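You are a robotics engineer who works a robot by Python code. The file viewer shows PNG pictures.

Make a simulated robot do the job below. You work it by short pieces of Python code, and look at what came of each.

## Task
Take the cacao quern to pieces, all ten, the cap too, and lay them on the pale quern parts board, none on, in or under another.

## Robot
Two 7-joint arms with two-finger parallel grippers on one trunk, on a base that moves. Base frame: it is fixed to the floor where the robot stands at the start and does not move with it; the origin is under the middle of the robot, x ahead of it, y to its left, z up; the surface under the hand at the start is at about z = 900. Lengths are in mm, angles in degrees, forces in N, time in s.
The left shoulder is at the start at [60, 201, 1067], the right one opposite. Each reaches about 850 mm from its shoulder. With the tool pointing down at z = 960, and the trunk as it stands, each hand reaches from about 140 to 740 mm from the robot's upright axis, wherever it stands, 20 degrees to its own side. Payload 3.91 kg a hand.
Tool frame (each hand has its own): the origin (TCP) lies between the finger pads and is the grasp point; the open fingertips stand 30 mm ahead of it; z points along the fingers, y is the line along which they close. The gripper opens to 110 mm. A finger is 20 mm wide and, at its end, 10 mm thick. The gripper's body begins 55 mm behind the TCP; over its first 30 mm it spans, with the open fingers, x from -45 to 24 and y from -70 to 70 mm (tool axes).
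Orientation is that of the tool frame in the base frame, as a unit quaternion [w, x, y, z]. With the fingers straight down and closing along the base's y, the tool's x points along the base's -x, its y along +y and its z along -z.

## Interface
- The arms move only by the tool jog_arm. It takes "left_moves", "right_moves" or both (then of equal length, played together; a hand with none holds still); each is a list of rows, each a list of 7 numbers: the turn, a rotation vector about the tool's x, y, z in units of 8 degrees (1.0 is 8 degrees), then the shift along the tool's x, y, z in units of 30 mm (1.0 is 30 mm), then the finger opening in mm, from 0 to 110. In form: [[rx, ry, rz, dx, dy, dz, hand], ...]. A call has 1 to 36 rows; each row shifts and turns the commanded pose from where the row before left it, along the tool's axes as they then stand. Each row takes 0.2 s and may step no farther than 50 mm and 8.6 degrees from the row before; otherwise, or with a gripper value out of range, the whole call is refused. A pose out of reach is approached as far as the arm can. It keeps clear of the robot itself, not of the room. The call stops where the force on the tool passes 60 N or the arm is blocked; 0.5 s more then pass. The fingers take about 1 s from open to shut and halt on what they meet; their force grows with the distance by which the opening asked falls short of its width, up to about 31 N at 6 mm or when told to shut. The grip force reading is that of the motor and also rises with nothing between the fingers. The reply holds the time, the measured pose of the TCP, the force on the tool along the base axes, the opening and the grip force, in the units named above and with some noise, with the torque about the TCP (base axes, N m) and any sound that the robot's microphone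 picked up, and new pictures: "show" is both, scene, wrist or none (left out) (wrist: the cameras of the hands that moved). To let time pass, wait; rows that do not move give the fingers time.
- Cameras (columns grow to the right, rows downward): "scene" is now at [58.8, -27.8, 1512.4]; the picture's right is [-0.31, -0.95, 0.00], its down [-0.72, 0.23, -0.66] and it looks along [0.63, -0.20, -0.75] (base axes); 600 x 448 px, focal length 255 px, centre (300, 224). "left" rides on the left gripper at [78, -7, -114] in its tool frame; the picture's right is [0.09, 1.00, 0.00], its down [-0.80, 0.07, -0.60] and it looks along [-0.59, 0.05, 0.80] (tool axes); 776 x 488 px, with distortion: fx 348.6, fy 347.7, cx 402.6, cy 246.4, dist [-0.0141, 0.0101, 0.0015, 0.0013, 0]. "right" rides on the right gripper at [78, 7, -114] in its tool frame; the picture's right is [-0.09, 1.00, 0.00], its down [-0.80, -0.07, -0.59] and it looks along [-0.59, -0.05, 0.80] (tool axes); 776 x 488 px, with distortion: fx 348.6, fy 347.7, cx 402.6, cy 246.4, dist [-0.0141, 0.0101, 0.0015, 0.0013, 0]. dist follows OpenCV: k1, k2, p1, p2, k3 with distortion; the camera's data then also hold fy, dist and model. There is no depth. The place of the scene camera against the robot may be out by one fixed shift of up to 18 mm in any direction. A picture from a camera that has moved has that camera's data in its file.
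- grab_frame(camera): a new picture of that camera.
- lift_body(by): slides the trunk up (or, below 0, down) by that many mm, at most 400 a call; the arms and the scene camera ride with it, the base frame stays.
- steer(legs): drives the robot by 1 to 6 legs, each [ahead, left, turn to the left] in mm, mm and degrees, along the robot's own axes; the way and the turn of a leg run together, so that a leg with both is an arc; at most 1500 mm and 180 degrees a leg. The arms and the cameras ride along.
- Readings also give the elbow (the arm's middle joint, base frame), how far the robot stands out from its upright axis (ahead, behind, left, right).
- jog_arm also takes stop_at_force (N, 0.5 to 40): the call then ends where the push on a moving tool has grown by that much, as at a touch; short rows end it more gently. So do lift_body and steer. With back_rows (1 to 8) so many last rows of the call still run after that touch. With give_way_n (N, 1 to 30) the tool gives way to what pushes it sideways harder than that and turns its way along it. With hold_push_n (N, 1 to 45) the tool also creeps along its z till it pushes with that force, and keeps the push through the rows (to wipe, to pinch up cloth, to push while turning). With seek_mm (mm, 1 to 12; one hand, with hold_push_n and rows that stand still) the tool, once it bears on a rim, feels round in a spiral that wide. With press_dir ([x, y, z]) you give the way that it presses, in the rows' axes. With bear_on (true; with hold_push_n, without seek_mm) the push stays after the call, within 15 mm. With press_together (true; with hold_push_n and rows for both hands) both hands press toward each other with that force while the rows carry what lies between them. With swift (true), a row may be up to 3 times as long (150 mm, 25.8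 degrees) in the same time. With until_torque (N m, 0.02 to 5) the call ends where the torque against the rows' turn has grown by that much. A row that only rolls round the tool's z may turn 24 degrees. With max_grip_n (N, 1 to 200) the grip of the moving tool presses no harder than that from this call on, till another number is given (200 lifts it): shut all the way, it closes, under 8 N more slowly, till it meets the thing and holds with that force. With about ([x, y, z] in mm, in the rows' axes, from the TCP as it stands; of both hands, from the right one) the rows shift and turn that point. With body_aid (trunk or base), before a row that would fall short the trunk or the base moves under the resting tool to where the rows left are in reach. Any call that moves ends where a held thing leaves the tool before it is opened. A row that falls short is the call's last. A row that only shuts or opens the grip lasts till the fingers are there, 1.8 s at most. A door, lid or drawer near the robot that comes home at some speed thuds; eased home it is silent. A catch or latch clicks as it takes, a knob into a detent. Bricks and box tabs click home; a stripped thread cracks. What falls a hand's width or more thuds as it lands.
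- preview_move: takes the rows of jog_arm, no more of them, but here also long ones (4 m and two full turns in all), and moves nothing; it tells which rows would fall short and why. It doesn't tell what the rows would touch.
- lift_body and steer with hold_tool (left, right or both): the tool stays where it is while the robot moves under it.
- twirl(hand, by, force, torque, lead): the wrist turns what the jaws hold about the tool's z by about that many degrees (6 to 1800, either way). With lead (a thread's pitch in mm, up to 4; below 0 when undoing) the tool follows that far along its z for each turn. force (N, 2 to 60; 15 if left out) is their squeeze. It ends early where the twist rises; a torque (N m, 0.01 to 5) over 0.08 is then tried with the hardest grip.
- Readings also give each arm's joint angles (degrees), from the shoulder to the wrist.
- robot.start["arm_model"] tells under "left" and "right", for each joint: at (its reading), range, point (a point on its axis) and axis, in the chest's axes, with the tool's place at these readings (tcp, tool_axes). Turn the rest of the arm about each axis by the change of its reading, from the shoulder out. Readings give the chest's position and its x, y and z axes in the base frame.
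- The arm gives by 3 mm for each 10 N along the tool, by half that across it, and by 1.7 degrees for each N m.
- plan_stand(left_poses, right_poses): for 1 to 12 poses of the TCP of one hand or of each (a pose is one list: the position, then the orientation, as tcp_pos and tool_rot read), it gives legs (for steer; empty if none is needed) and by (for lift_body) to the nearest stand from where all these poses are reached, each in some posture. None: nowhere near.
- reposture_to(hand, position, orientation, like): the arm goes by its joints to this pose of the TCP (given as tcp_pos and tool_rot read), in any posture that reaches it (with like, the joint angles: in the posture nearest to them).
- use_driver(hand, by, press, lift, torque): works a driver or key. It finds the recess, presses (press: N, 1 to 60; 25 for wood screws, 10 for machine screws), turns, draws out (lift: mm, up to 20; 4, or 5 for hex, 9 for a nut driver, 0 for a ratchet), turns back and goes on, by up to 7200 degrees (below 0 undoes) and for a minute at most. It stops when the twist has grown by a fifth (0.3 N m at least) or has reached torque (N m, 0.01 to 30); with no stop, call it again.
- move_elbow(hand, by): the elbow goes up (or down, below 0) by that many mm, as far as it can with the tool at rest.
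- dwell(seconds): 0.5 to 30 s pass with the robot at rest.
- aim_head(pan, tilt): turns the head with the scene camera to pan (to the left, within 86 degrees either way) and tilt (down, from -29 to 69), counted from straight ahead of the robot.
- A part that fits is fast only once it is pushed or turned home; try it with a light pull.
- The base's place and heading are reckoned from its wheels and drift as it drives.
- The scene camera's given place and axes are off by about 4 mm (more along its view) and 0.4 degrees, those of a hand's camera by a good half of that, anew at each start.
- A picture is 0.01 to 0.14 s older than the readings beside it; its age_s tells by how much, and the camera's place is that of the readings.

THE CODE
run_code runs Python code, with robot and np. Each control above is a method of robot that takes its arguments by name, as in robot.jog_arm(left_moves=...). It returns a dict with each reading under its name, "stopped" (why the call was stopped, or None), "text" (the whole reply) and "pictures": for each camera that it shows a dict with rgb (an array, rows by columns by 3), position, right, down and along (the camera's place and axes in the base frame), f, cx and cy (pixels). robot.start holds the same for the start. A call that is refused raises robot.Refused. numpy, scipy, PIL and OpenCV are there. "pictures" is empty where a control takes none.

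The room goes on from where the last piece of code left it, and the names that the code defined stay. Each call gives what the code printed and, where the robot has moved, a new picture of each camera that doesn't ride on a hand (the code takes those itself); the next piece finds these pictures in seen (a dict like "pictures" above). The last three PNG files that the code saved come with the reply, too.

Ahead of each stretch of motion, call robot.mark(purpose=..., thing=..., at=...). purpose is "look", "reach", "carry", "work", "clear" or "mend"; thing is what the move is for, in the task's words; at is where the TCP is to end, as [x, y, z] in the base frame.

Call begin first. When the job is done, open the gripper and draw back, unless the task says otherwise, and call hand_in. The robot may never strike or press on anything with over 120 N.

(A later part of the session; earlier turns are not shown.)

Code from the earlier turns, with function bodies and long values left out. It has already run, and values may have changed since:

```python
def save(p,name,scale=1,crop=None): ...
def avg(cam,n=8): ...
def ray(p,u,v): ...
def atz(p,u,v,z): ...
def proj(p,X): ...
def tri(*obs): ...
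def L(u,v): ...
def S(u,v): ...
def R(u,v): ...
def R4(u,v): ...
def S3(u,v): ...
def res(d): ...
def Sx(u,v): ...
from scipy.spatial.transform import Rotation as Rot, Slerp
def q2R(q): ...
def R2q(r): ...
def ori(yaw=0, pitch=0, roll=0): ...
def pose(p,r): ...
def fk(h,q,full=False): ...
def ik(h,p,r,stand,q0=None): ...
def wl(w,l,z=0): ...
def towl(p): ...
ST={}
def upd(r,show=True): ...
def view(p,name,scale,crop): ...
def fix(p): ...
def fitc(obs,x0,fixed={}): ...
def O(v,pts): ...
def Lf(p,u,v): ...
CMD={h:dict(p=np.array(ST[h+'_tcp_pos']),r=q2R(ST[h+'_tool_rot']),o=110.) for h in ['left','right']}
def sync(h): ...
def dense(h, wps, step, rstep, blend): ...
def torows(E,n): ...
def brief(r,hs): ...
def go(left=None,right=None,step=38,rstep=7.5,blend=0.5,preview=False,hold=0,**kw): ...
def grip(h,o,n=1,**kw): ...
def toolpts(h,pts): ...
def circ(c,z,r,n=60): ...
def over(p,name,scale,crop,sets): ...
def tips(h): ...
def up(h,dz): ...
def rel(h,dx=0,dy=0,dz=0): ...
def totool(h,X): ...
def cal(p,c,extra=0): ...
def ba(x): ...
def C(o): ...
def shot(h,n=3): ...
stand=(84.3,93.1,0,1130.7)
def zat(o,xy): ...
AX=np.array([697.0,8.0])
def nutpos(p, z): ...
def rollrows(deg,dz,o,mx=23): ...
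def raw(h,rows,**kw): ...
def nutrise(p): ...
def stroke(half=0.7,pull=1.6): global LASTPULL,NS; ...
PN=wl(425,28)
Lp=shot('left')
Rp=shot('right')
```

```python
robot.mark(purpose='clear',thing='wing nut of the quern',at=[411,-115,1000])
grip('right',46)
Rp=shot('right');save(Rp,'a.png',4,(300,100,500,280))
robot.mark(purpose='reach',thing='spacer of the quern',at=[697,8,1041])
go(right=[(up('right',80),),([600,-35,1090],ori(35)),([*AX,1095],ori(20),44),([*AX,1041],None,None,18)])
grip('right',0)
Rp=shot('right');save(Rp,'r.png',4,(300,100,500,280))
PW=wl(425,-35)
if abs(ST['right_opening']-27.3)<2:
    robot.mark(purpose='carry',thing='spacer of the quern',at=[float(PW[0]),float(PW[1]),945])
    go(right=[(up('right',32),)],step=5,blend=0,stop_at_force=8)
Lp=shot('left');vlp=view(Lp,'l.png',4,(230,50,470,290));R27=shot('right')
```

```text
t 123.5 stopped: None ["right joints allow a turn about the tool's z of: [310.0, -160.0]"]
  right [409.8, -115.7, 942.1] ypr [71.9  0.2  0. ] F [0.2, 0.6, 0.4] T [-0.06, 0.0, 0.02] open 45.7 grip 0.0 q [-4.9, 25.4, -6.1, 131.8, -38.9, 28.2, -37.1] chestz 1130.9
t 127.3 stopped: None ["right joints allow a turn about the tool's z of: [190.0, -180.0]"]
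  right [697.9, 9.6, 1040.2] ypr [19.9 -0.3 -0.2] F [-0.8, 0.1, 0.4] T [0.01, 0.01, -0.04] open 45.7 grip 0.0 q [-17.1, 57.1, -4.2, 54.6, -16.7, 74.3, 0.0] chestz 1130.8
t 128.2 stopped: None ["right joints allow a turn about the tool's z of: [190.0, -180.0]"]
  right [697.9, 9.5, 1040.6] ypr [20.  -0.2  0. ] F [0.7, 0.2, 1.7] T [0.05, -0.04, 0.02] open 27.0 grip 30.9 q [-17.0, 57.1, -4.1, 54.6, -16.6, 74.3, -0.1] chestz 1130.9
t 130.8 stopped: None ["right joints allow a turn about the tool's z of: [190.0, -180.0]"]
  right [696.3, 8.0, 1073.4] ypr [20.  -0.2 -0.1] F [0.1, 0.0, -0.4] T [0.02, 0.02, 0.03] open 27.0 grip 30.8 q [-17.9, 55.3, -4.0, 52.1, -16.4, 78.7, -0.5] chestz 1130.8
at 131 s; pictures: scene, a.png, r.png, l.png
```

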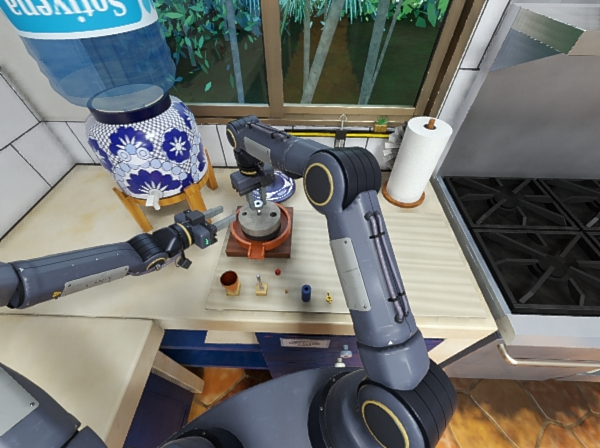

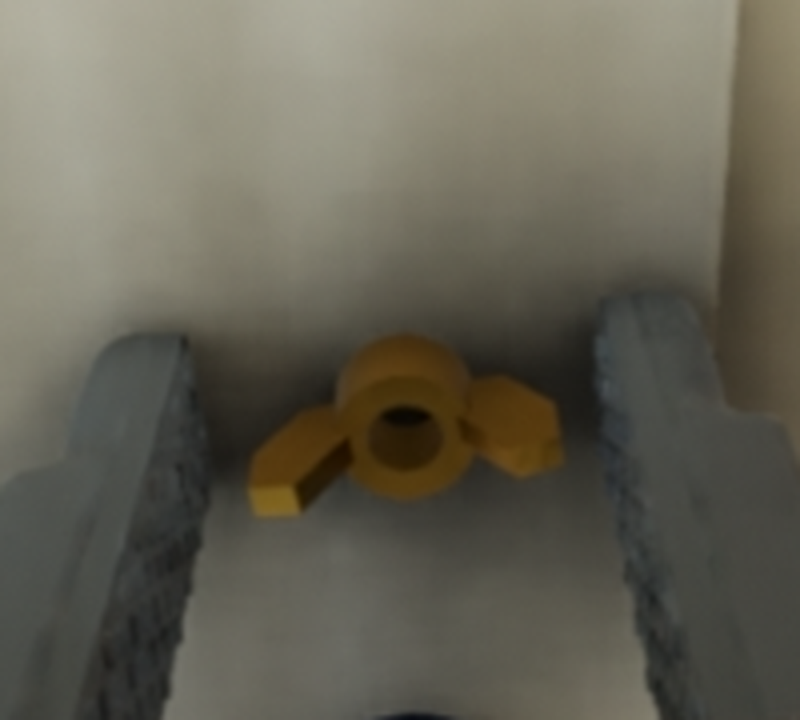

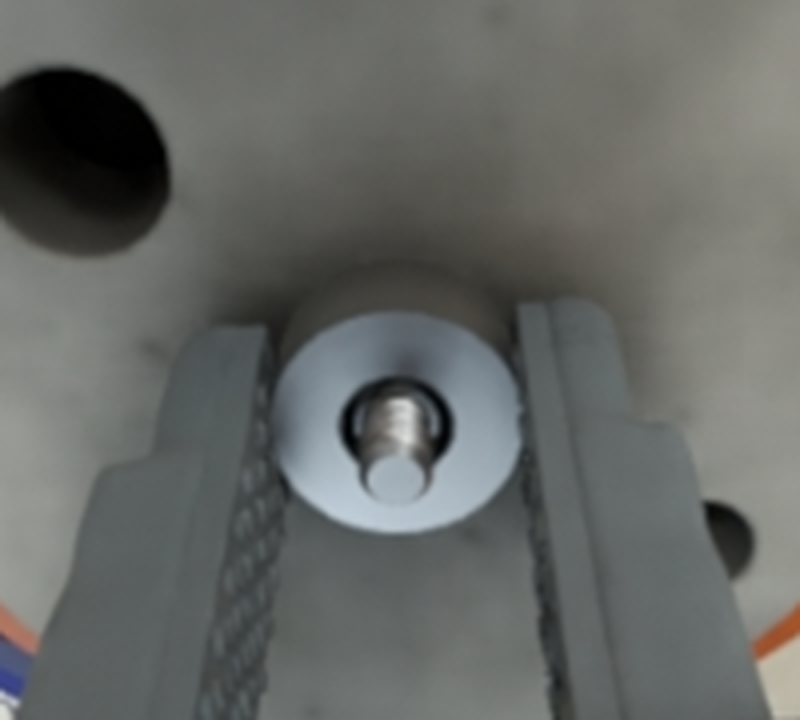

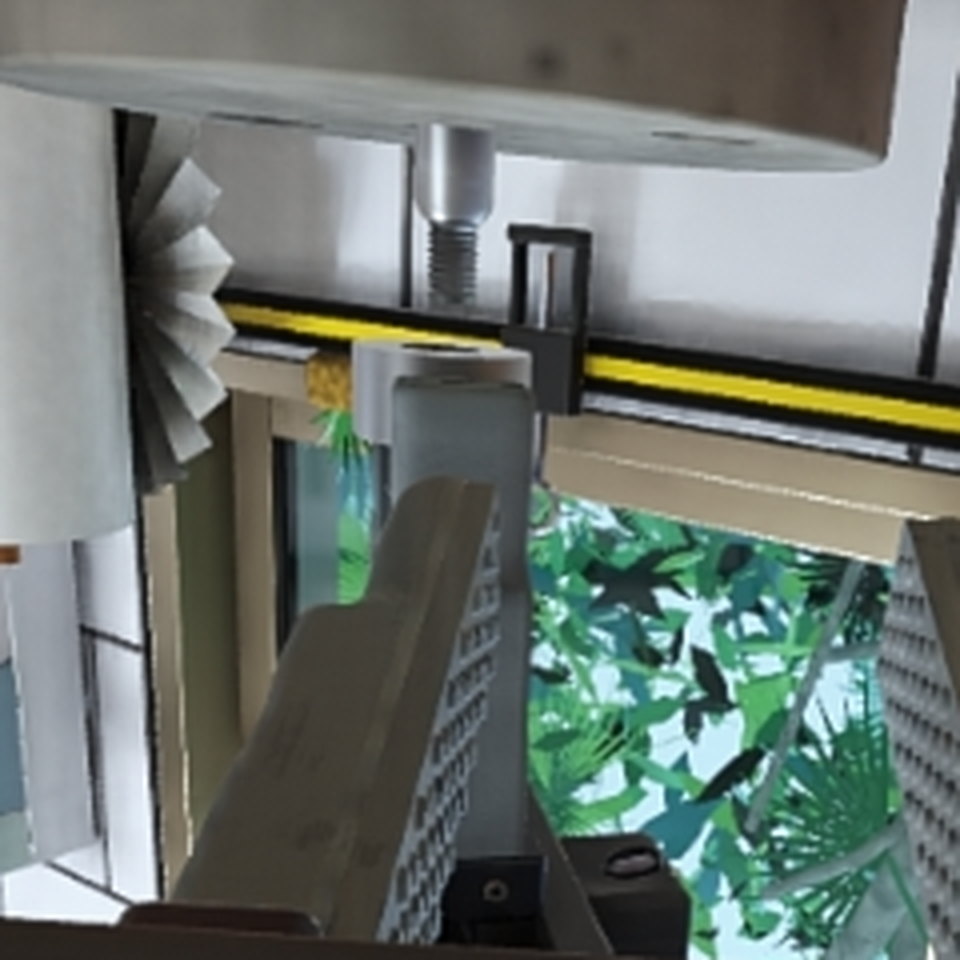

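```python
sync('right')
go(right=[([650,-25,1085],),(PW+[40,10,1020],),(PW+[0,0,985],),(PW+[0,0,951],)])
go(right=[(up('right',-12),)],step=3,blend=0,stop_at_force=3.5)
robot.mark(purpose='clear',thing='spacer of the quern',at=[float(PW[0]),float(PW[1]),1000])
grip('right',44)
Rp=shot('right');save(Rp,'a.png',1.5)
v27=over(R27,'r.png',3,(230,0,600,300),[circ(AX,1007.5,64.2),circ(AX,973.3,95.3)])
```

```text
t 134.6 stopped: None ["right joints allow a turn about the tool's z of: [270.0, -190.0]"]
  right [389.4, -175.4, 950.3] ypr [20.  -0.3  0.1] F [0.2, 0.7, -1.0] T [0.01, 0.04, -0.02] open 27.0 grip 31.1 q [-2.5, 18.9, -16.8, 133.7, -32.6, 27.3, -4.3] chestz 1131.8
t 135.8 stopped: stopped in row 3 (right hand): the force on the tool changed by as much as was asked; the commanded pose now lies on the row's line, as far along as the tool got ["right joints allow a turn about the tool's z of: [270.0, -190.0]", "stopped in row 3 (right hand): the force on the tool changed by as much as was asked; the commanded pose now lies on the row's line, as far along as the tool got"]
  right [389.9, -173.9, 944.5] ypr [20.  -0.3  0.1] F [-0.5, 0.7, 0.4] T [0.02, -0.03, 0.02] open 27.0 grip 31.0 q [-2.5, 20.0, -17.1, 133.8, -33.0, 26.1, -3.8] chestz 1131.8
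t 136.6 stopped: None ["right joints allow a turn about the tool's z of: [270.0, -190.0]"]
  right [389.7, -174.4, 944.4] ypr [20.  -0.3  0.1] F [-0.6, -0.5, -0.3] T [0.0, 0.02, 0.02] open 43.5 grip 0.0 q [-2.4, 20.0, -17.1, 133.8, -33.0, 26.2, -3.9] chestz 1131.8
at 137 s; pictures: scene, a.png, r.png
```

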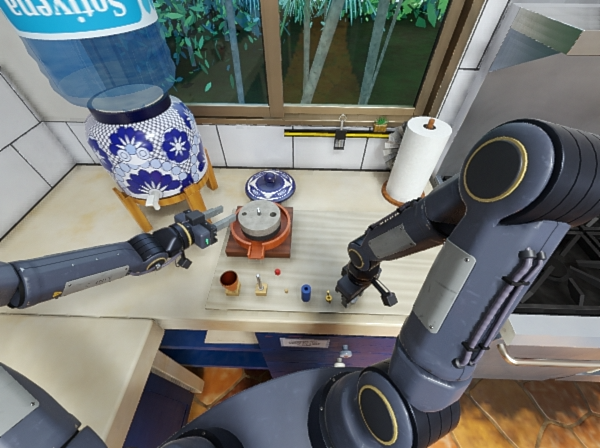

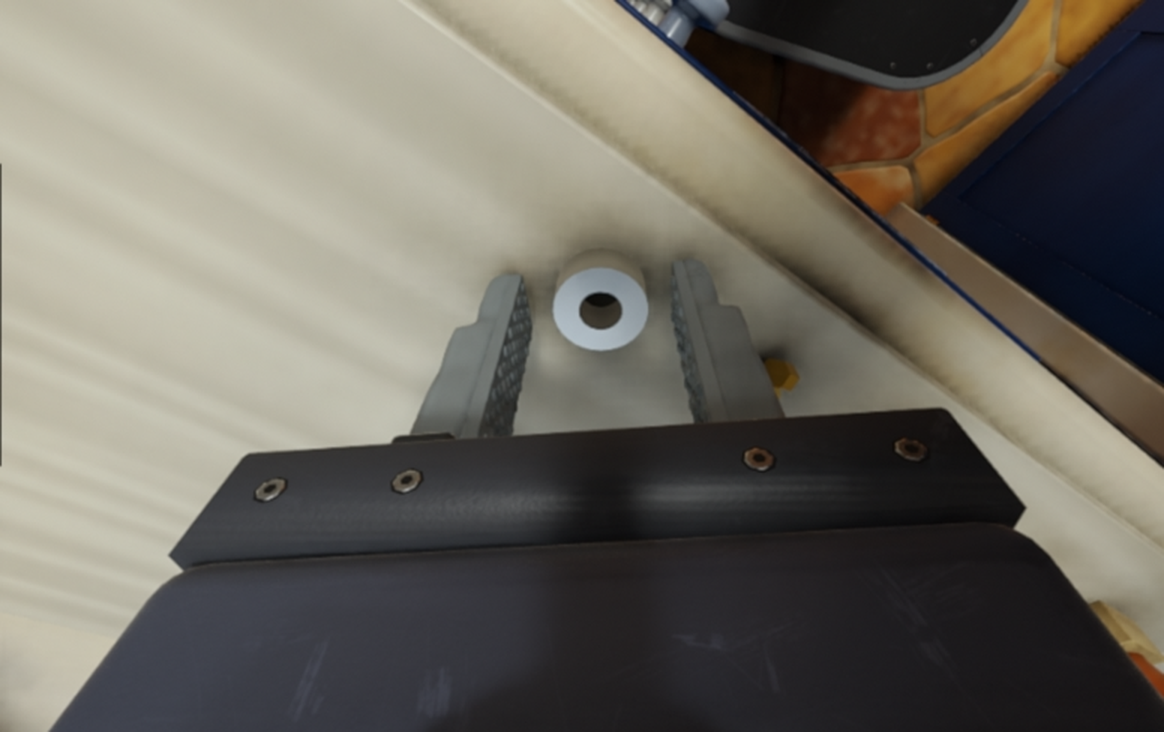

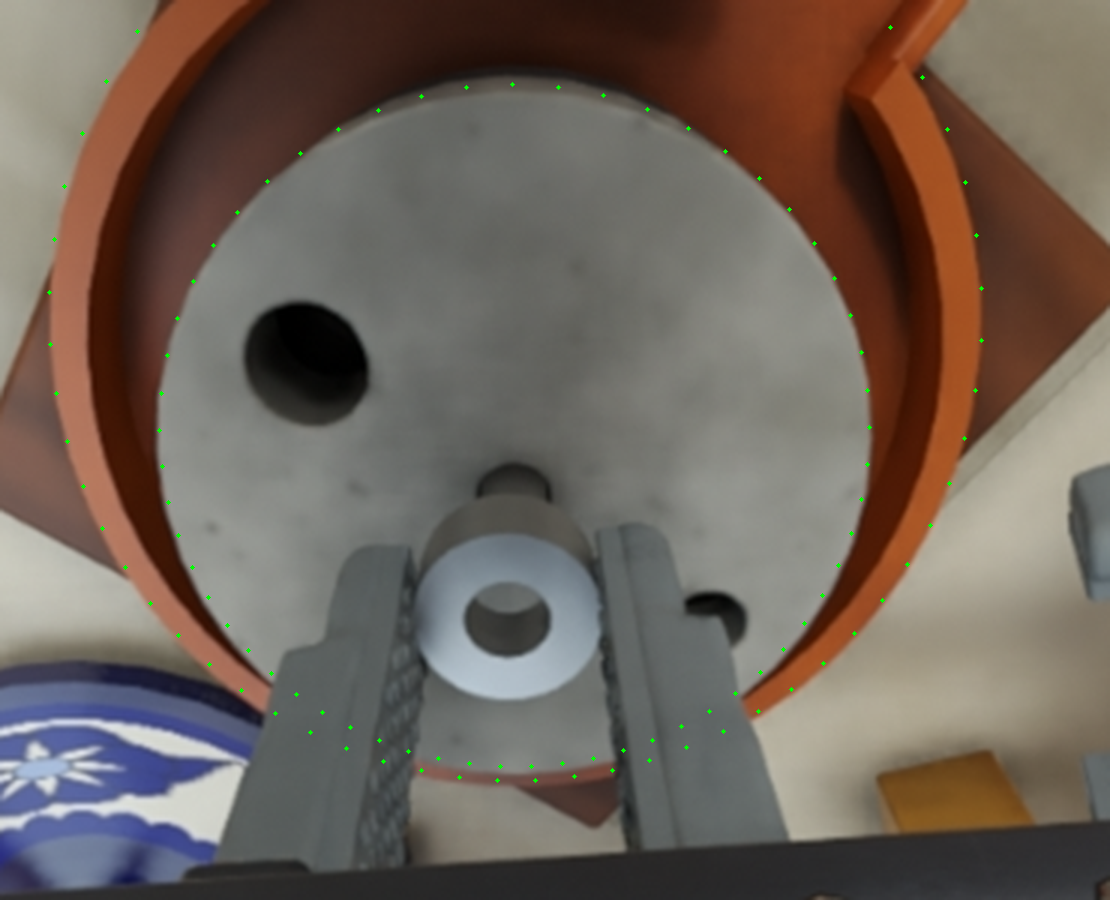

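```python
O2=ori(0,25);D2=O2.apply([0,0,1]);OP=56
def pair(c,half,r=O2,tz=19):
    c=np.array(c,float)-r.apply([0,0,tz]);return c+r.apply([0,half,0]),c-r.apply([0,half,0])
H0=64.3+10.5+OP/2
pl,pr=pair([*AX,998],H0+5);print(pl,pr)
sync('left');sync('right')
wl_=[(pl+[0,0,45],O2,OP),(pl,None,None,20)]
wr_=[(up('right',70),),(pr+[-30,-10,60],ori(0,22),OP),(pr+[0,0,40],O2),(pr,None,None,20)]
go(left=wl_,right=wr_,preview=True)
T1=wl(690,-25);d=np.r_[T1[:2]-AX,0]
go(left=wl_+[(pl+[0,0,62],),(pl+d+[0,0,62],),(pl+d+[0,0,-66],)],right=wr_+[(pr+[0,0,62],),(pr+d+[0,0,62],),(pr+d+[0,0,-66],)],preview=True,step=48)
```

```text
[ 688.97025303  115.8        1015.21984795] [ 688.97025303  -99.8        1015.21984795]
15 rows: every row is in reach
24 rows: every row is in reach
at 137 s; pictures: scene
```

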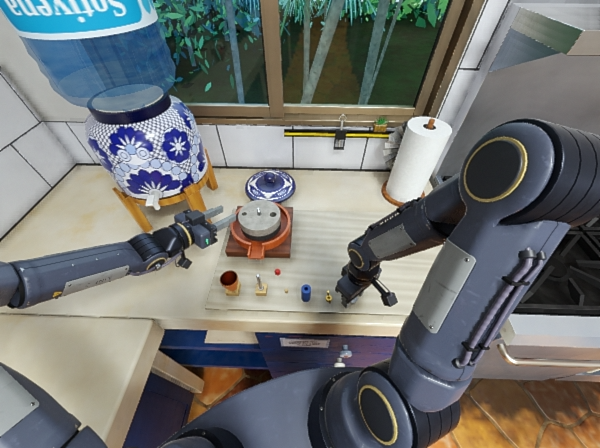

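```python
robot.mark(purpose='reach',thing='upper stone of the quern',at=[float(x) for x in pr])
go(left=wl_,right=wr_)
def both(n=1.5,sets=[]):
    global Lp,Rp
    Lp=shot('left');Rp=shot('right')
    return over(Lp,'l.png',n,(0,0,776,330),sets),over(Rp,'r.png',n,(0,0,776,330),sets)
both(1.5,[circ(AX,1007.5,64.3)])
```

```text
t 140.7 stopped: None ["left joints allow a turn about the tool's z of: [50.0, -320.0]", "right joints allow a turn about the tool's z of: [210.0, -220.0]"]
  left [689.8, 116.3, 1015.0] ypr [-0.1 25.  -0.1] F [-0.4, -0.2, 0.4] T [-0.01, -0.03, -0.01] open 55.5 grip 0.1 q [-26.1, 51.1, -5.6, 80.9, 141.1, -37.6, -132.2] chestz 1131.5
  right [689.1, -102.2, 1017.8] ypr [ 0.1 25.2  0.2] F [0.3, -0.5, -0.5] T [0.03, 0.01, 0.02] open 54.6 grip 0.1 q [-12.8, 39.9, -13.2, 89.5, -24.3, 28.5, 18.9] chestz 1131.5
at 141 s; pictures: scene, l.png, r.png
```

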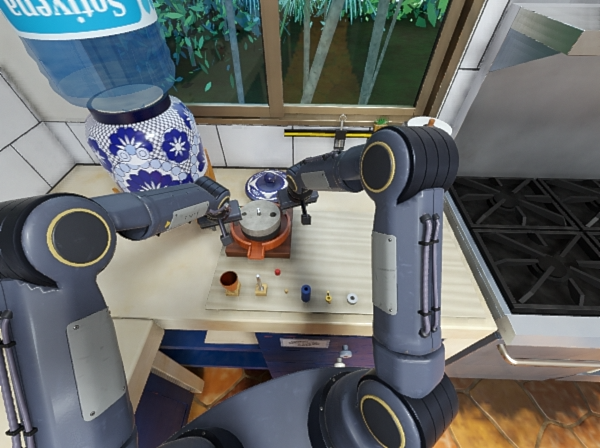

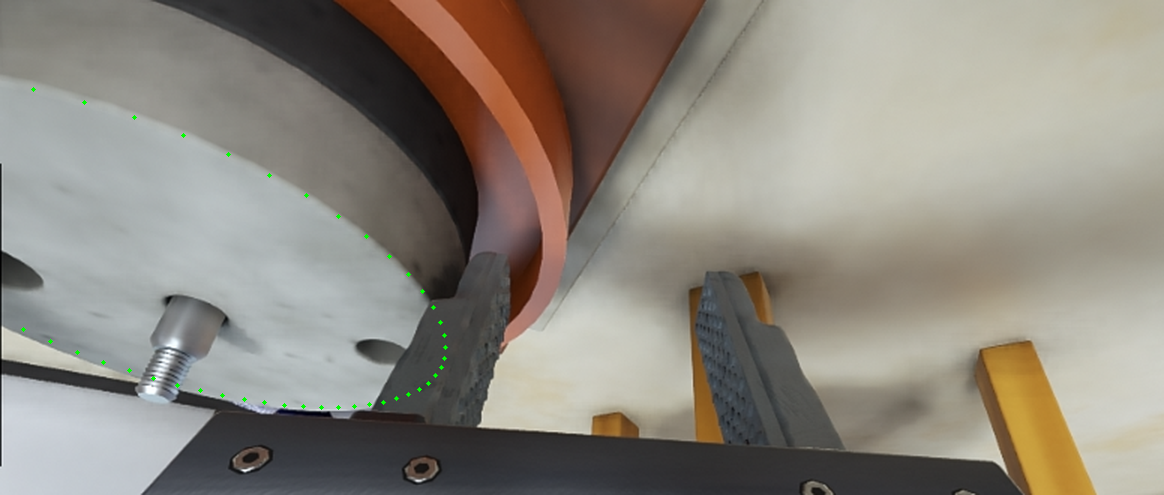

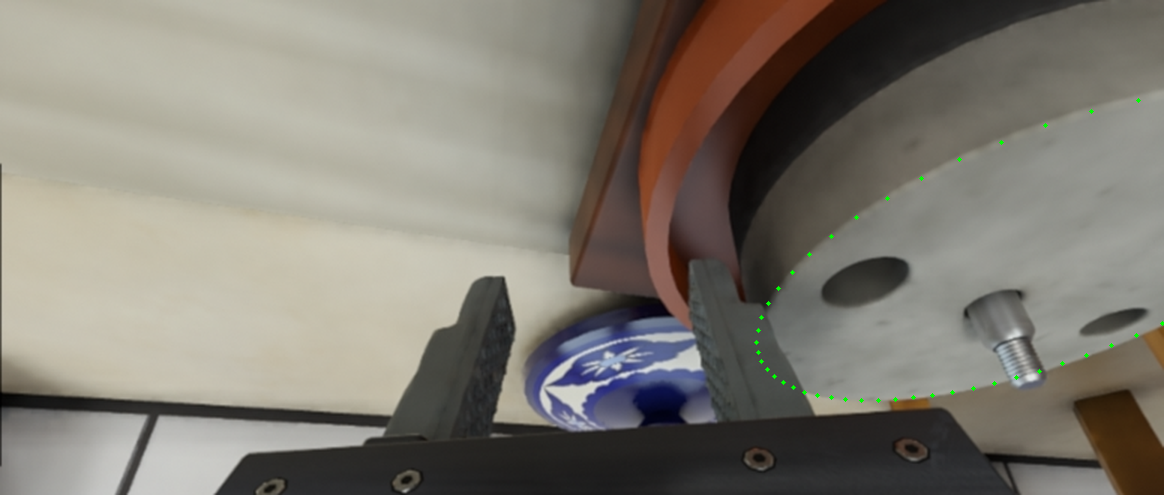

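```python
def meas(h,n=5):
    ps=np.array([robot.grab_frame(camera=h)['pictures'][h]['position'] for _ in range(n)])
    t=ps-q2R(ST[h+'_tool_rot']).apply([78,-7 if h=='left' else 7,-114]);return t
for h in['left','right']: print(meas(h).round(1))
sync('left');sync('right')
for h in['left','right']: CMD[h]['p']=(CMD[h]['p']+meas(h).mean(0))/2
pl,pr=pair([*AX,998],H0+0.5)
robot.mark(purpose='work',thing='upper stone of the quern',at=[float(x) for x in pr])
go(left=[(pl,)],right=[(pr,)],step=4,blend=0)
def about():
    return [float(x) for x in q2R(ST['right_tool_rot']).inv().apply((np.array(ST['left_tcp_pos'])-ST['right_tcp_pos'])/2)]
def squeeze(F,n=5):
    z=[[0]*6+[OP]]*n
    r=upd(robot.jog_arm(left_moves=z,right_moves=z,press_together=True,hold_push_n=F,about=about()),False);brief(r,['left','right']);sync('left');sync('right');return r
r=squeeze(24)
both(1.5,[circ(AX,1007.5,64.3)])
```

```text
[[ 689.5  116.1 1016.5]
 [ 689.5  116.1 1016.5]
 [ 689.5  116.1 1016.5]
 [ 689.5  116.1 1016.5]
 [ 689.5  116.1 1016.5]]
[[ 687.9 -102.2 1018. ]
 [ 687.9 -102.2 1018. ]
 [ 687.9 -102.2 1018. ]
 [ 687.9 -102.2 1018. ]
 [ 687.9 -102.2 1018. ]]
t 141.4 stopped: None ["left joints allow a turn about the tool's z of: [50.0, -310.0]", "right joints allow a turn about the tool's z of: [210.0, -220.0]"]
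  left [689.0, 111.4, 1015.3] ypr [ 0.1 25.  -0. ] F [1.0, 0.9, -0.2] T [0.08, -0.02, 0.04] open 55.3 grip 0.0 q [-26.5, 51.5, -5.6, 80.5, 141.0, -37.9, -131.6] chestz 1131.5
  right [689.1, -95.5, 1014.1] ypr [ 0.1 25.2  0.2] F [0.1, 0.2, -0.4] T [0.04, 0.03, 0.0] open 54.6 grip 0.1 q [-13.7, 40.7, -13.6, 89.5, -24.4, 28.1, 20.0] chestz 1131.5
t 142.6 stopped: None ["left joints allow a turn about the tool's z of: [50.0, -310.0]", "right joints allow a turn about the tool's z of: [210.0, -220.0]"]
  left [689.4, 108.5, 1013.6] ypr [ 0.1 25.1  1.2] F [-4.4, 24.4, 5.4] T [0.16, -0.05, 0.0] open 51.5 grip 0.1 q [-27.4, 52.4, -5.8, 79.3, 140.4, -39.4, -130.4] chestz 1131.3
  right [688.9, -91.6, 1015.5] ypr [-0.4 25.2 -1.2] F [-0.1, -22.7, 1.5] T [-0.33, -0.11, -0.2] open 53.0 grip 0.0 q [-16.3, 41.5, -15.9, 89.2, -25.4, 28.6, 22.8] chestz 1131.3
at 143 s; pictures: scene, l.png, r.png
```

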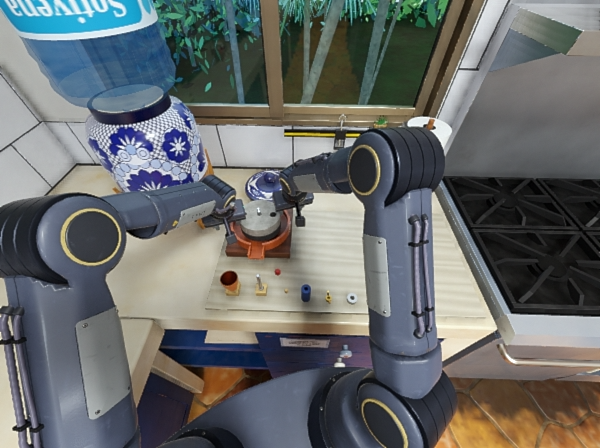

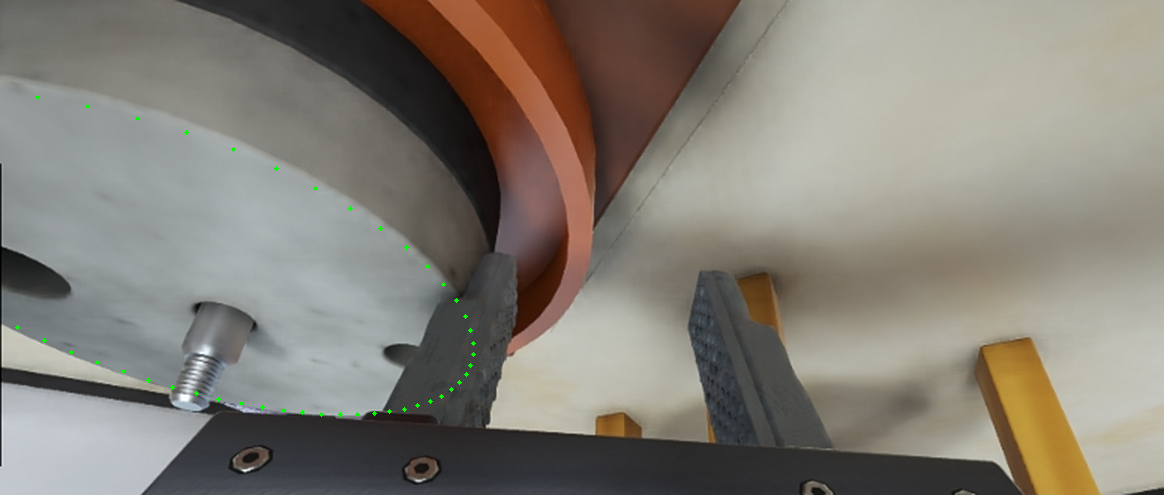

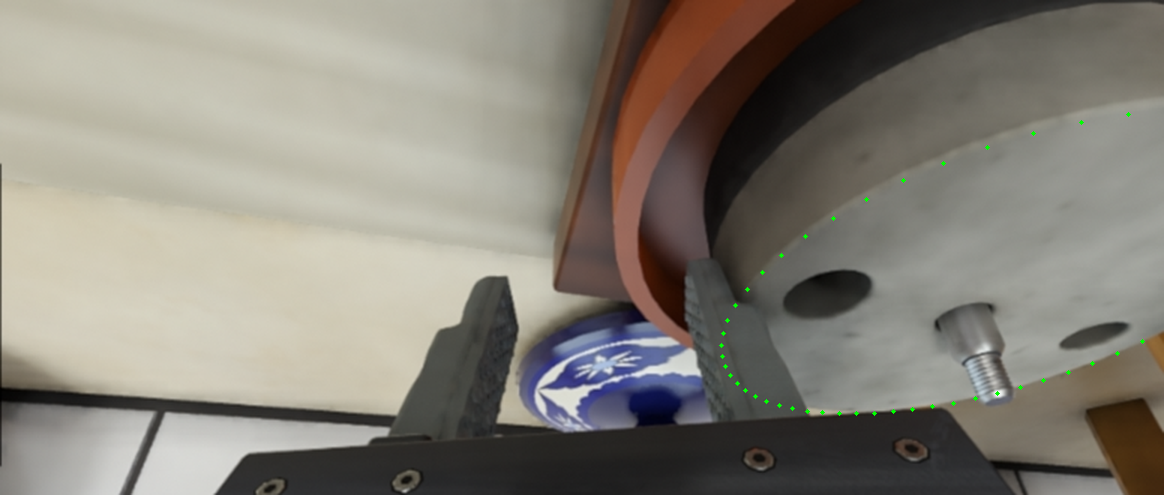

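```python
CMD['mid']=dict(p=np.array([*AX,1015.]),r=O2,o=OP)
def carry(wps,F=24,step=22,rstep=4,blend=0.8,preview=False,hold=0,**kw):
    E=dense('mid',wps,step,rstep,blend);n=int(np.ceil((len(E)-1)/20));rows=torows(E,n)+[[0]*6+[float(E[-1,7])]]*hold
    A=dict(left_moves=rows,right_moves=rows,about=about())
    if preview:
        print(n,robot.preview_move(**A)['text']);return
    if F: A.update(press_together=True,hold_push_n=F)
    r=upd(robot.jog_arm(**A,**kw),False);brief(r,['left','right']);sync('left');sync('right')
    m=(CMD['left']['p']+CMD['right']['p'])/2
    CMD['mid'].update(p=m if r['stopped'] else E[-1,:3].copy(),r=Rot.from_quat(E[-1,3:7]))
    print('  mid',m.round(1),'sumF',(np.array(r['left_ft_force'])+r['right_ft_force']).round(1));return r
robot.mark(purpose='carry',thing='upper stone of the quern',at=[float(T1[0]-8),float(T1[1]-100),949])
L30,R30=Lp,Rp
carry([(CMD['mid']['p']+[0,0,20],)],step=6,blend=0.5,hold=2)
both(1.5)
```

```text
t 144.6 stopped: None ["left joints allow a turn about the tool's z of: [50.0, -310.0]", "right joints allow a turn about the tool's z of: [210.0, -220.0]"]
  left [690.1, 108.3, 1028.4] ypr [ 0.2 24.5  2. ] F [-1.0, 24.1, -4.4] T [0.53, 0.08, 0.17] open 51.5 grip 0.1 q [-27.6, 51.3, -4.8, 78.2, 140.5, -42.8, -130.9] chestz 1132.0
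  right [688.3, -91.9, 1031.5] ypr [-0.2 24.8 -1.8] F [-0.1, -22.8, -4.9] T [-0.56, -0.02, -0.21] open 52.9 grip 0.1 q [-17.4, 39.9, -15.9, 88.4, -25.5, 31.7, 22.7] chestz 1132.0
  mid [ 689.2    8.2 1030. ] sumF [-1.1  1.3 -9.3]
at 145 s; pictures: scene, l.png, r.png
```

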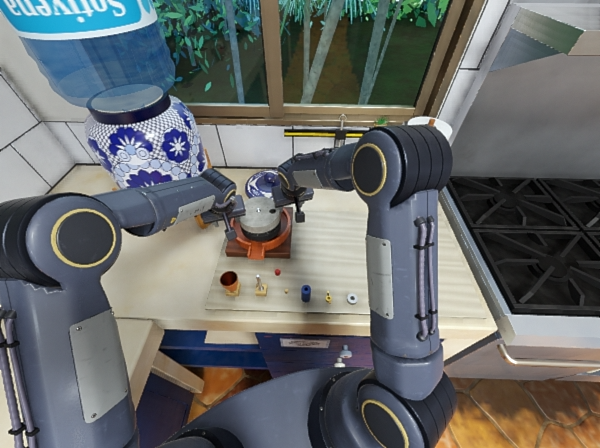

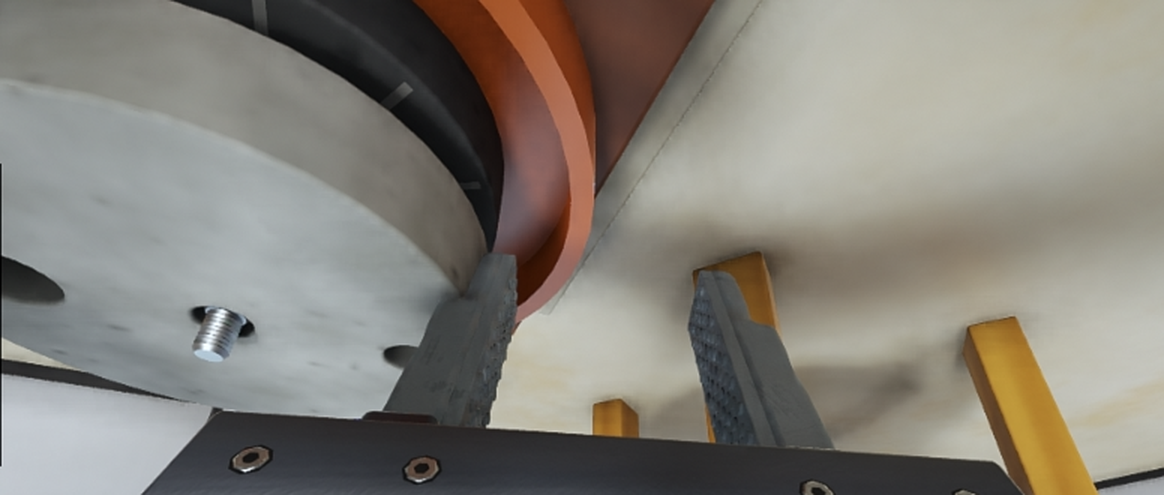

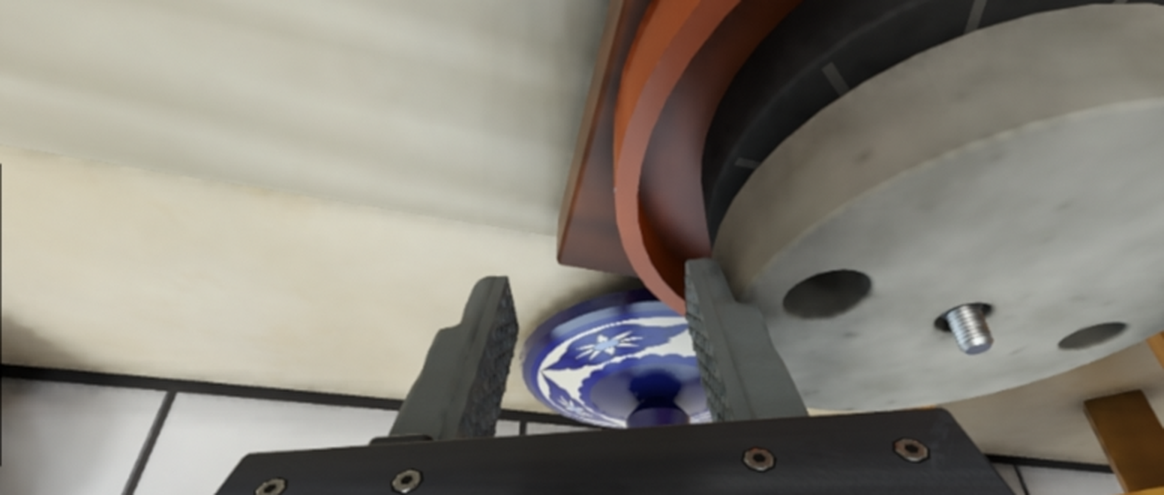

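```python
carry([(CMD['mid']['p']+[0,0,52],)],F=27,step=10,blend=0.6)
vl,vr_=both(1.5)
m=CMD['mid']['p']
w1=[([T1[0]+10,T1[1]+45,m[2]],),([T1[0],T1[1],m[2]-45],),([T1[0],T1[1],1015-66+6+9],None,None,16)]
carry(w1,preview=True)
```

```text
t 146.7 stopped: None ["left joints allow a turn about the tool's z of: [40.0, -320.0]", "right joints allow a turn about the tool's z of: [210.0, -210.0]"]
  left [690.0, 105.7, 1081.2] ypr [ 0.3 24.6  1.9] F [-0.6, 27.1, -3.2] T [0.52, 0.02, 0.12] open 51.4 grip 0.0 q [-27.5, 47.5, -1.5, 74.6, 141.4, -50.5, -133.9] chestz 1132.0
  right [688.8, -92.4, 1082.9] ypr [-0.4 24.7 -1.9] F [1.0, -26.9, -4.7] T [-0.64, 0.06, -0.26] open 51.8 grip 0.1 q [-18.6, 35.5, -14.6, 85.2, -24.6, 39.8, 20.9] chestz 1132.0
  mid [ 689.4    6.6 1082.1] sumF [ 0.4  0.2 -7.9]
22 every row is in reach
at 147 s; pictures: scene, l.png, r.png
```

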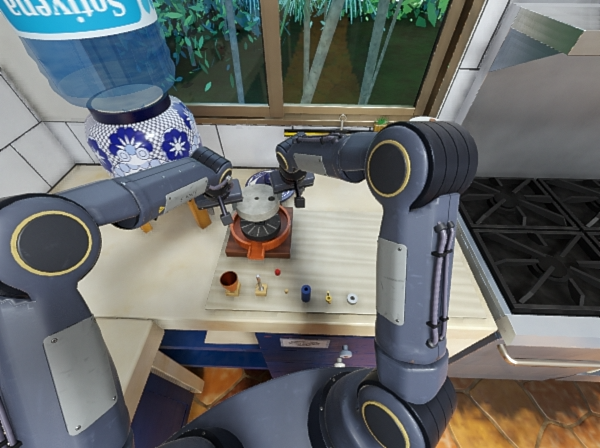

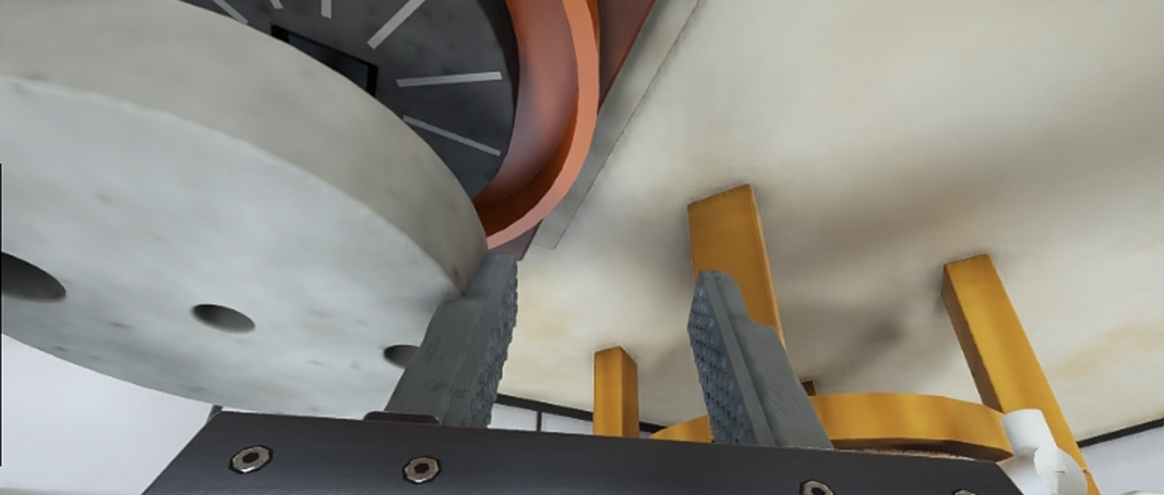

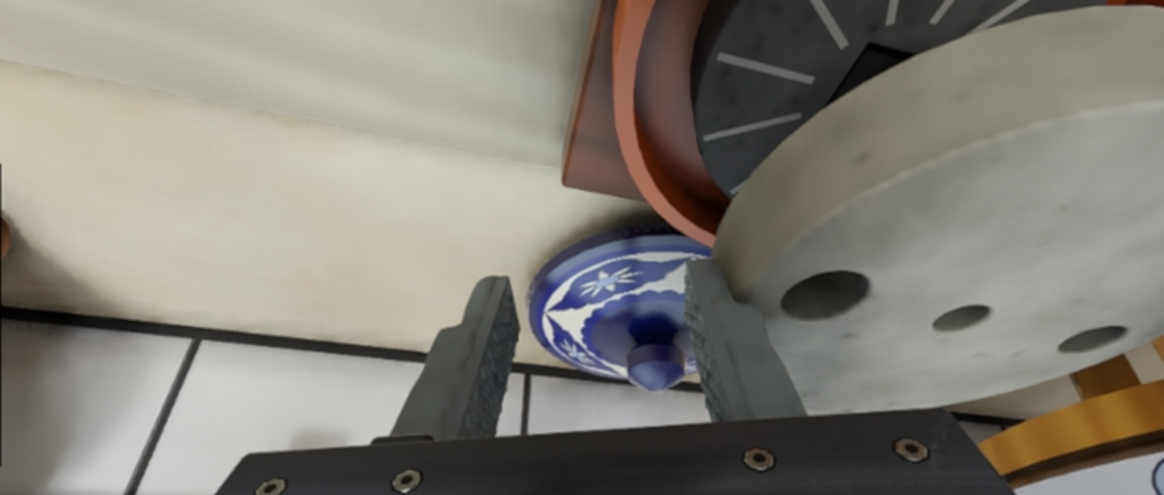

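```python
r=carry(w1,F=27,step=24)
if not r['stopped'] and r['left_ft_force'][2]+r['right_ft_force'][2]<-6:
    r=carry([([T1[0],T1[1],949],)],F=27,step=3.5,blend=0.5,hold=2)
vl,vr_=both(1.5)
```

```text
t 151.4 stopped: None ["left joints allow a turn about the tool's z of: [50.0, -50.0]", "right joints allow a turn about the tool's z of: [50.0, -190.0]", 'heard: thud']
  left [632.5, -202.9, 974.1] ypr [ 0.1 25.3 -0. ] F [-5.8, 12.3, 21.0] T [-0.02, 0.17, -0.15] open 55.7 grip 0.7 q [-48.3, 93.2, 8.1, 20.9, 136.5, -68.5, -119.4] chestz 1131.2
  right [632.4, -315.3, 965.9] ypr [-0.4 25.5  0.2] F [0.2, -10.0, 3.8] T [0.37, -0.09, 0.08] open 55.6 grip 0.1 q [21.2, 35.3, -5.2, 92.0, -7.4, 21.5, -22.8] chestz 1131.2
  mid [ 632.4 -259.1  970. ] sumF [-5.6  2.3 24.8]
at 151 s; pictures: scene, l.png, r.png
```

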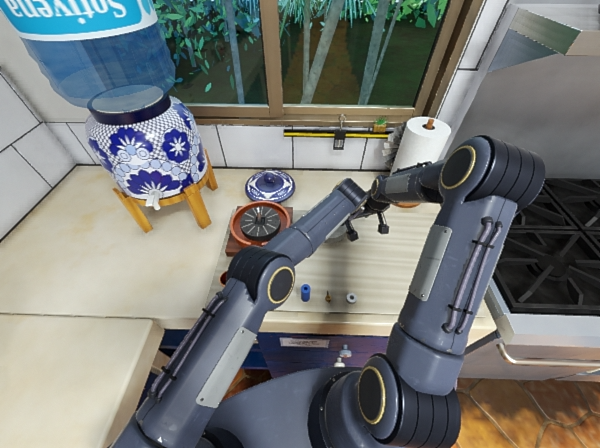

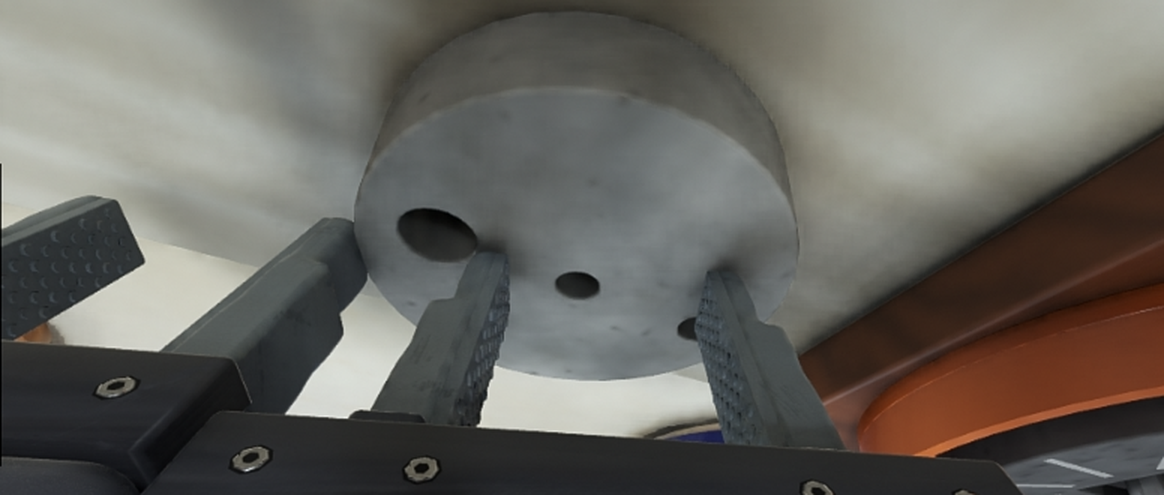

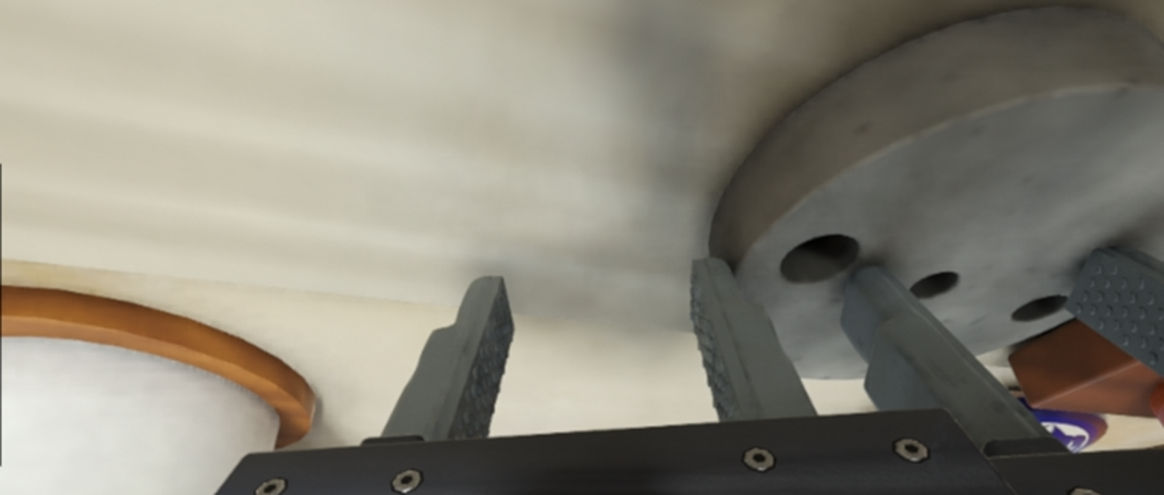

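```python
print(r['text'])
robot.mark(purpose='mend',thing='upper stone of the quern',at=[632,-150,1050])
sync('left');sync('right');a=CMD['left']['p'];b=CMD['right']['p']
go(left=[(a+[0,3,18],None,None,10),(a+[10,55,95],)],right=[(b+[0,-10,4],None,None,6),(b+[0,-14,85],)],step=25,blend=0.3)
Lp=shot('left');Rp=shot('right');save(Lp,'l.png',1.5);save(Rp,'r.png',1.5)
```

```text
t: 151.4
left_tcp_pos: [632.5, -202.9, 974.1]
left_tool_rot: [0.219, -0.001, 0.976, 0.0]
left_ft_force: [-5.8, 12.3, 21.0]
left_torque: [-0.02, 0.17, -0.15]
left_opening: 55.7
left_finger_force: 0.7
left_joint angles: [-48.3, 93.2, 8.1, 20.9, 136.5, -68.5, -119.4]
left_elbow: [366.6, 51.3, 1200.6]
right_tcp_pos: [632.4, -315.3, 965.9]
right_tool_rot: [0.221, 0.003, 0.975, 0.001]
right_ft_force: [0.2, -10.0, 3.8]
right_torque: [0.37, -0.09, 0.08]
right_opening: 55.6
right_finger_force: 0.1
right_joint angles: [21.2, 35.3, -5.2, 92.0, -7.4, 21.5, -22.8]
right_elbow: [322.1, -271.2, 1365.9]
left joints allow a turn about the tool's z of: [50.0, -50.0]
right joints allow a turn about the tool's z of: [50.0, -190.0]
trunk travel left (down, up): [-576.0, 14.0]
robot x, y, heading: [80.3, 90.9, -0.1]
stands out: [573.0, 287.0, 298.0, 463.0]
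chest position: [82.3, 91.8, 1131.2]
chest axes: [[1.0, -0.0008, -0.0002], [0.0008, 1.0, 0.0008], [0.0002, -0.0008, 1.0]]
head pan, tilt: [-17.8, 48.8]
heard: thud
t 153.8 stopped: None ["left joints allow a turn about the tool's z of: [50.0, -300.0]", "right joints allow a turn about the tool's z of: [240.0, -180.0]"]
  left [643.4, -148.4, 1058.9] ypr [ 0. 25.  0.] F [0.7, -0.7, 0.2] T [0.03, 0.0, -0.05] open 55.4 grip 0.1 q [-44.6, 76.2, 10.2, 38.0, 134.9, -68.8, -119.5] chestz 1132.1
  right [632.8, -323.6, 1047.7] ypr [-0.2 25.2  0.1] F [0.3, -0.6, 0.3] T [0.0, -0.02, 0.01] open 56.5 grip 0.1 q [18.2, 26.6, -5.7, 88.6, -8.1, 34.0, -21.6] chestz 1132.1
at 154 s; pictures: scene, l.png, r.png
```

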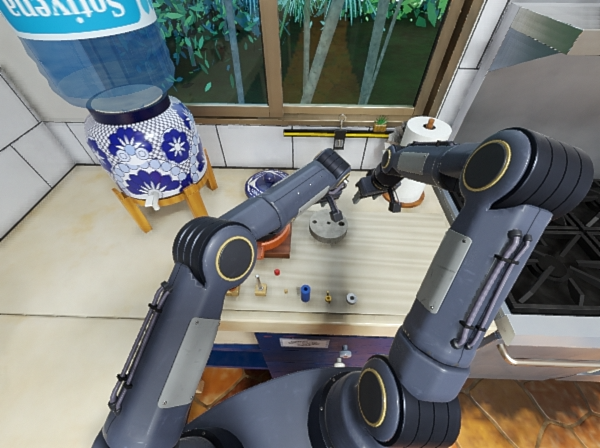

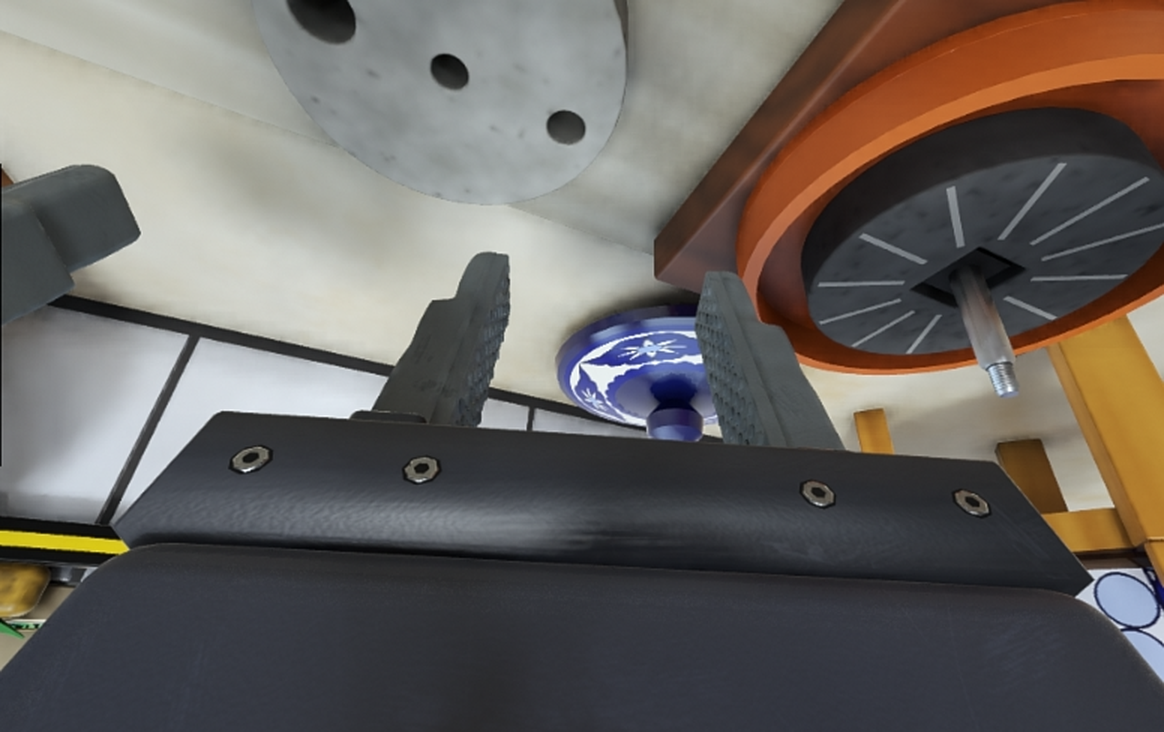

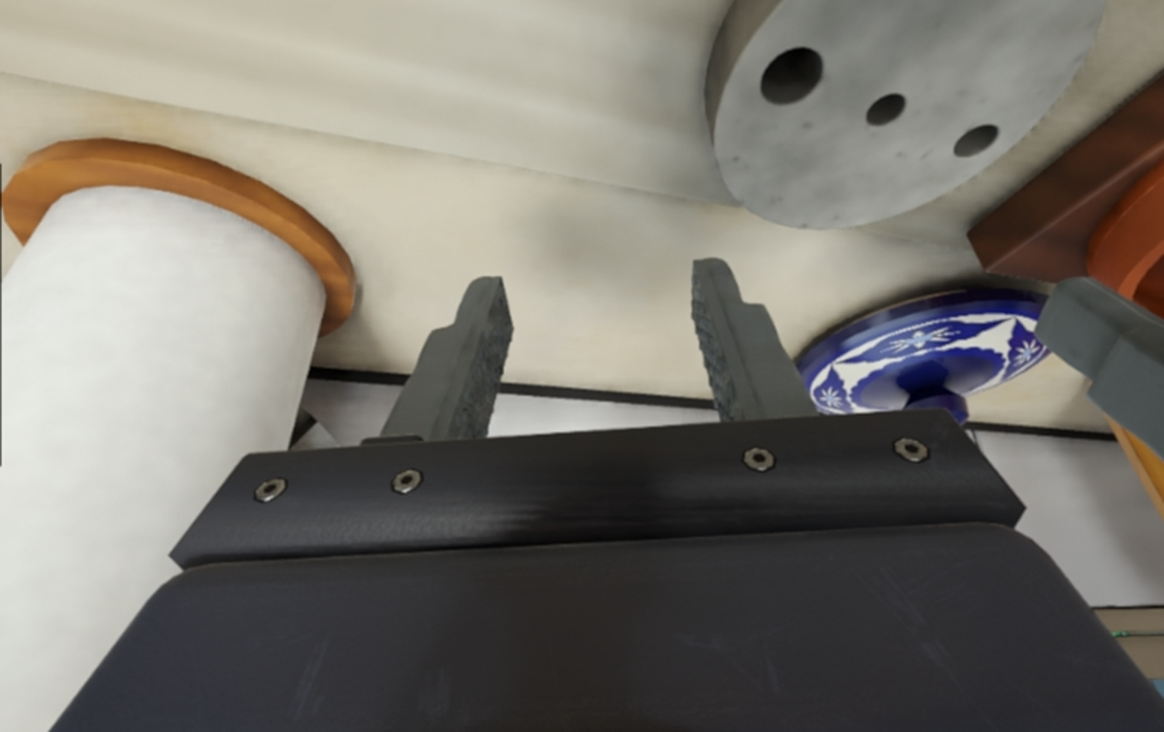

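```python
RUN=tri(Lf(Lp,449.5,71.5),Lf(Rp,886,109))[0];print('runner',RUN,towl(RUN))
vq=view(Lp,'l.png',8,(580,145,710,275))
sq=[atz(*Lf(Lp,*p),977) for p in[(910,290),(981,247),(1027,269)]];print(np.round(sq,1),np.linalg.norm(sq[0]-sq[1]),np.linalg.norm(sq[2]-sq[1]),np.degrees(np.arctan2(*(sq[0]-sq[1])[[1,0]])))
print('spindle',atz(*Lf(Lp,1008,393),1031.6))
print('tray',fitc([Lf(Lp,*p) for p in[(742,290),(790,180),(950,92),(1100,57),(880,375),(1050,345),(1150,290)]],[697,8,973,95],{2:973.3}))
pl,pr=pair([*AX,964],91,tz=20);print(pl,pr)
sync('left');sync('right')
wl_=[([665,-70,1095],None,40),(pl+[0,0,110],None,20),(pl+[0,0,32],)]
wr_=[([660,-255,1085],None,40),(pr+[0,0,100],None,20),(pr+[0,0,32],)]
T2=wl(545,-125);O3=ori(-15,25);ql,qr=pair([T2[0],T2[1],934.3],91,O3,20)
go(left=wl_+[(pl,),(pl+[0,0,112],),(ql+[0,0,142],O3),(ql,)],right=wr_+[(pr,),(pr+[0,0,112],),(qr+[0,0,142],O3),(qr,)],preview=True,step=48)
print(ik('left',ql,O3,stand,ST['left_joint angles']),ik('right',qr,O3,stand,ST['right_joint angles']))
```

```text
runner [ 648.7 -211.4  938.6] [682.  20.]
[[706.8  -7.2 977. ]
 [676.4   4.  977. ]
 [686.8  32.3 977. ]] 32.42238081504576 30.073137735537284 -20.278231624765237
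spindle [ 698.82573332   14.11314547 1031.6       ]
tray (array([696.6,   8.5, 973.3,  97. ]), 3.43)
[688.54763477  99.         982.12615574] [688.54763477 -83.         982.12615574]
24 rows: every row is in reach
(array([ -53.,   77.,   14.,   65.,  124.,  -51., -102.]), 0.0) (array([ 54.,  18.,   6., 118.,  -2.,   8., -36.]), 0.0)
at 154 s; pictures: scene, l.png
```

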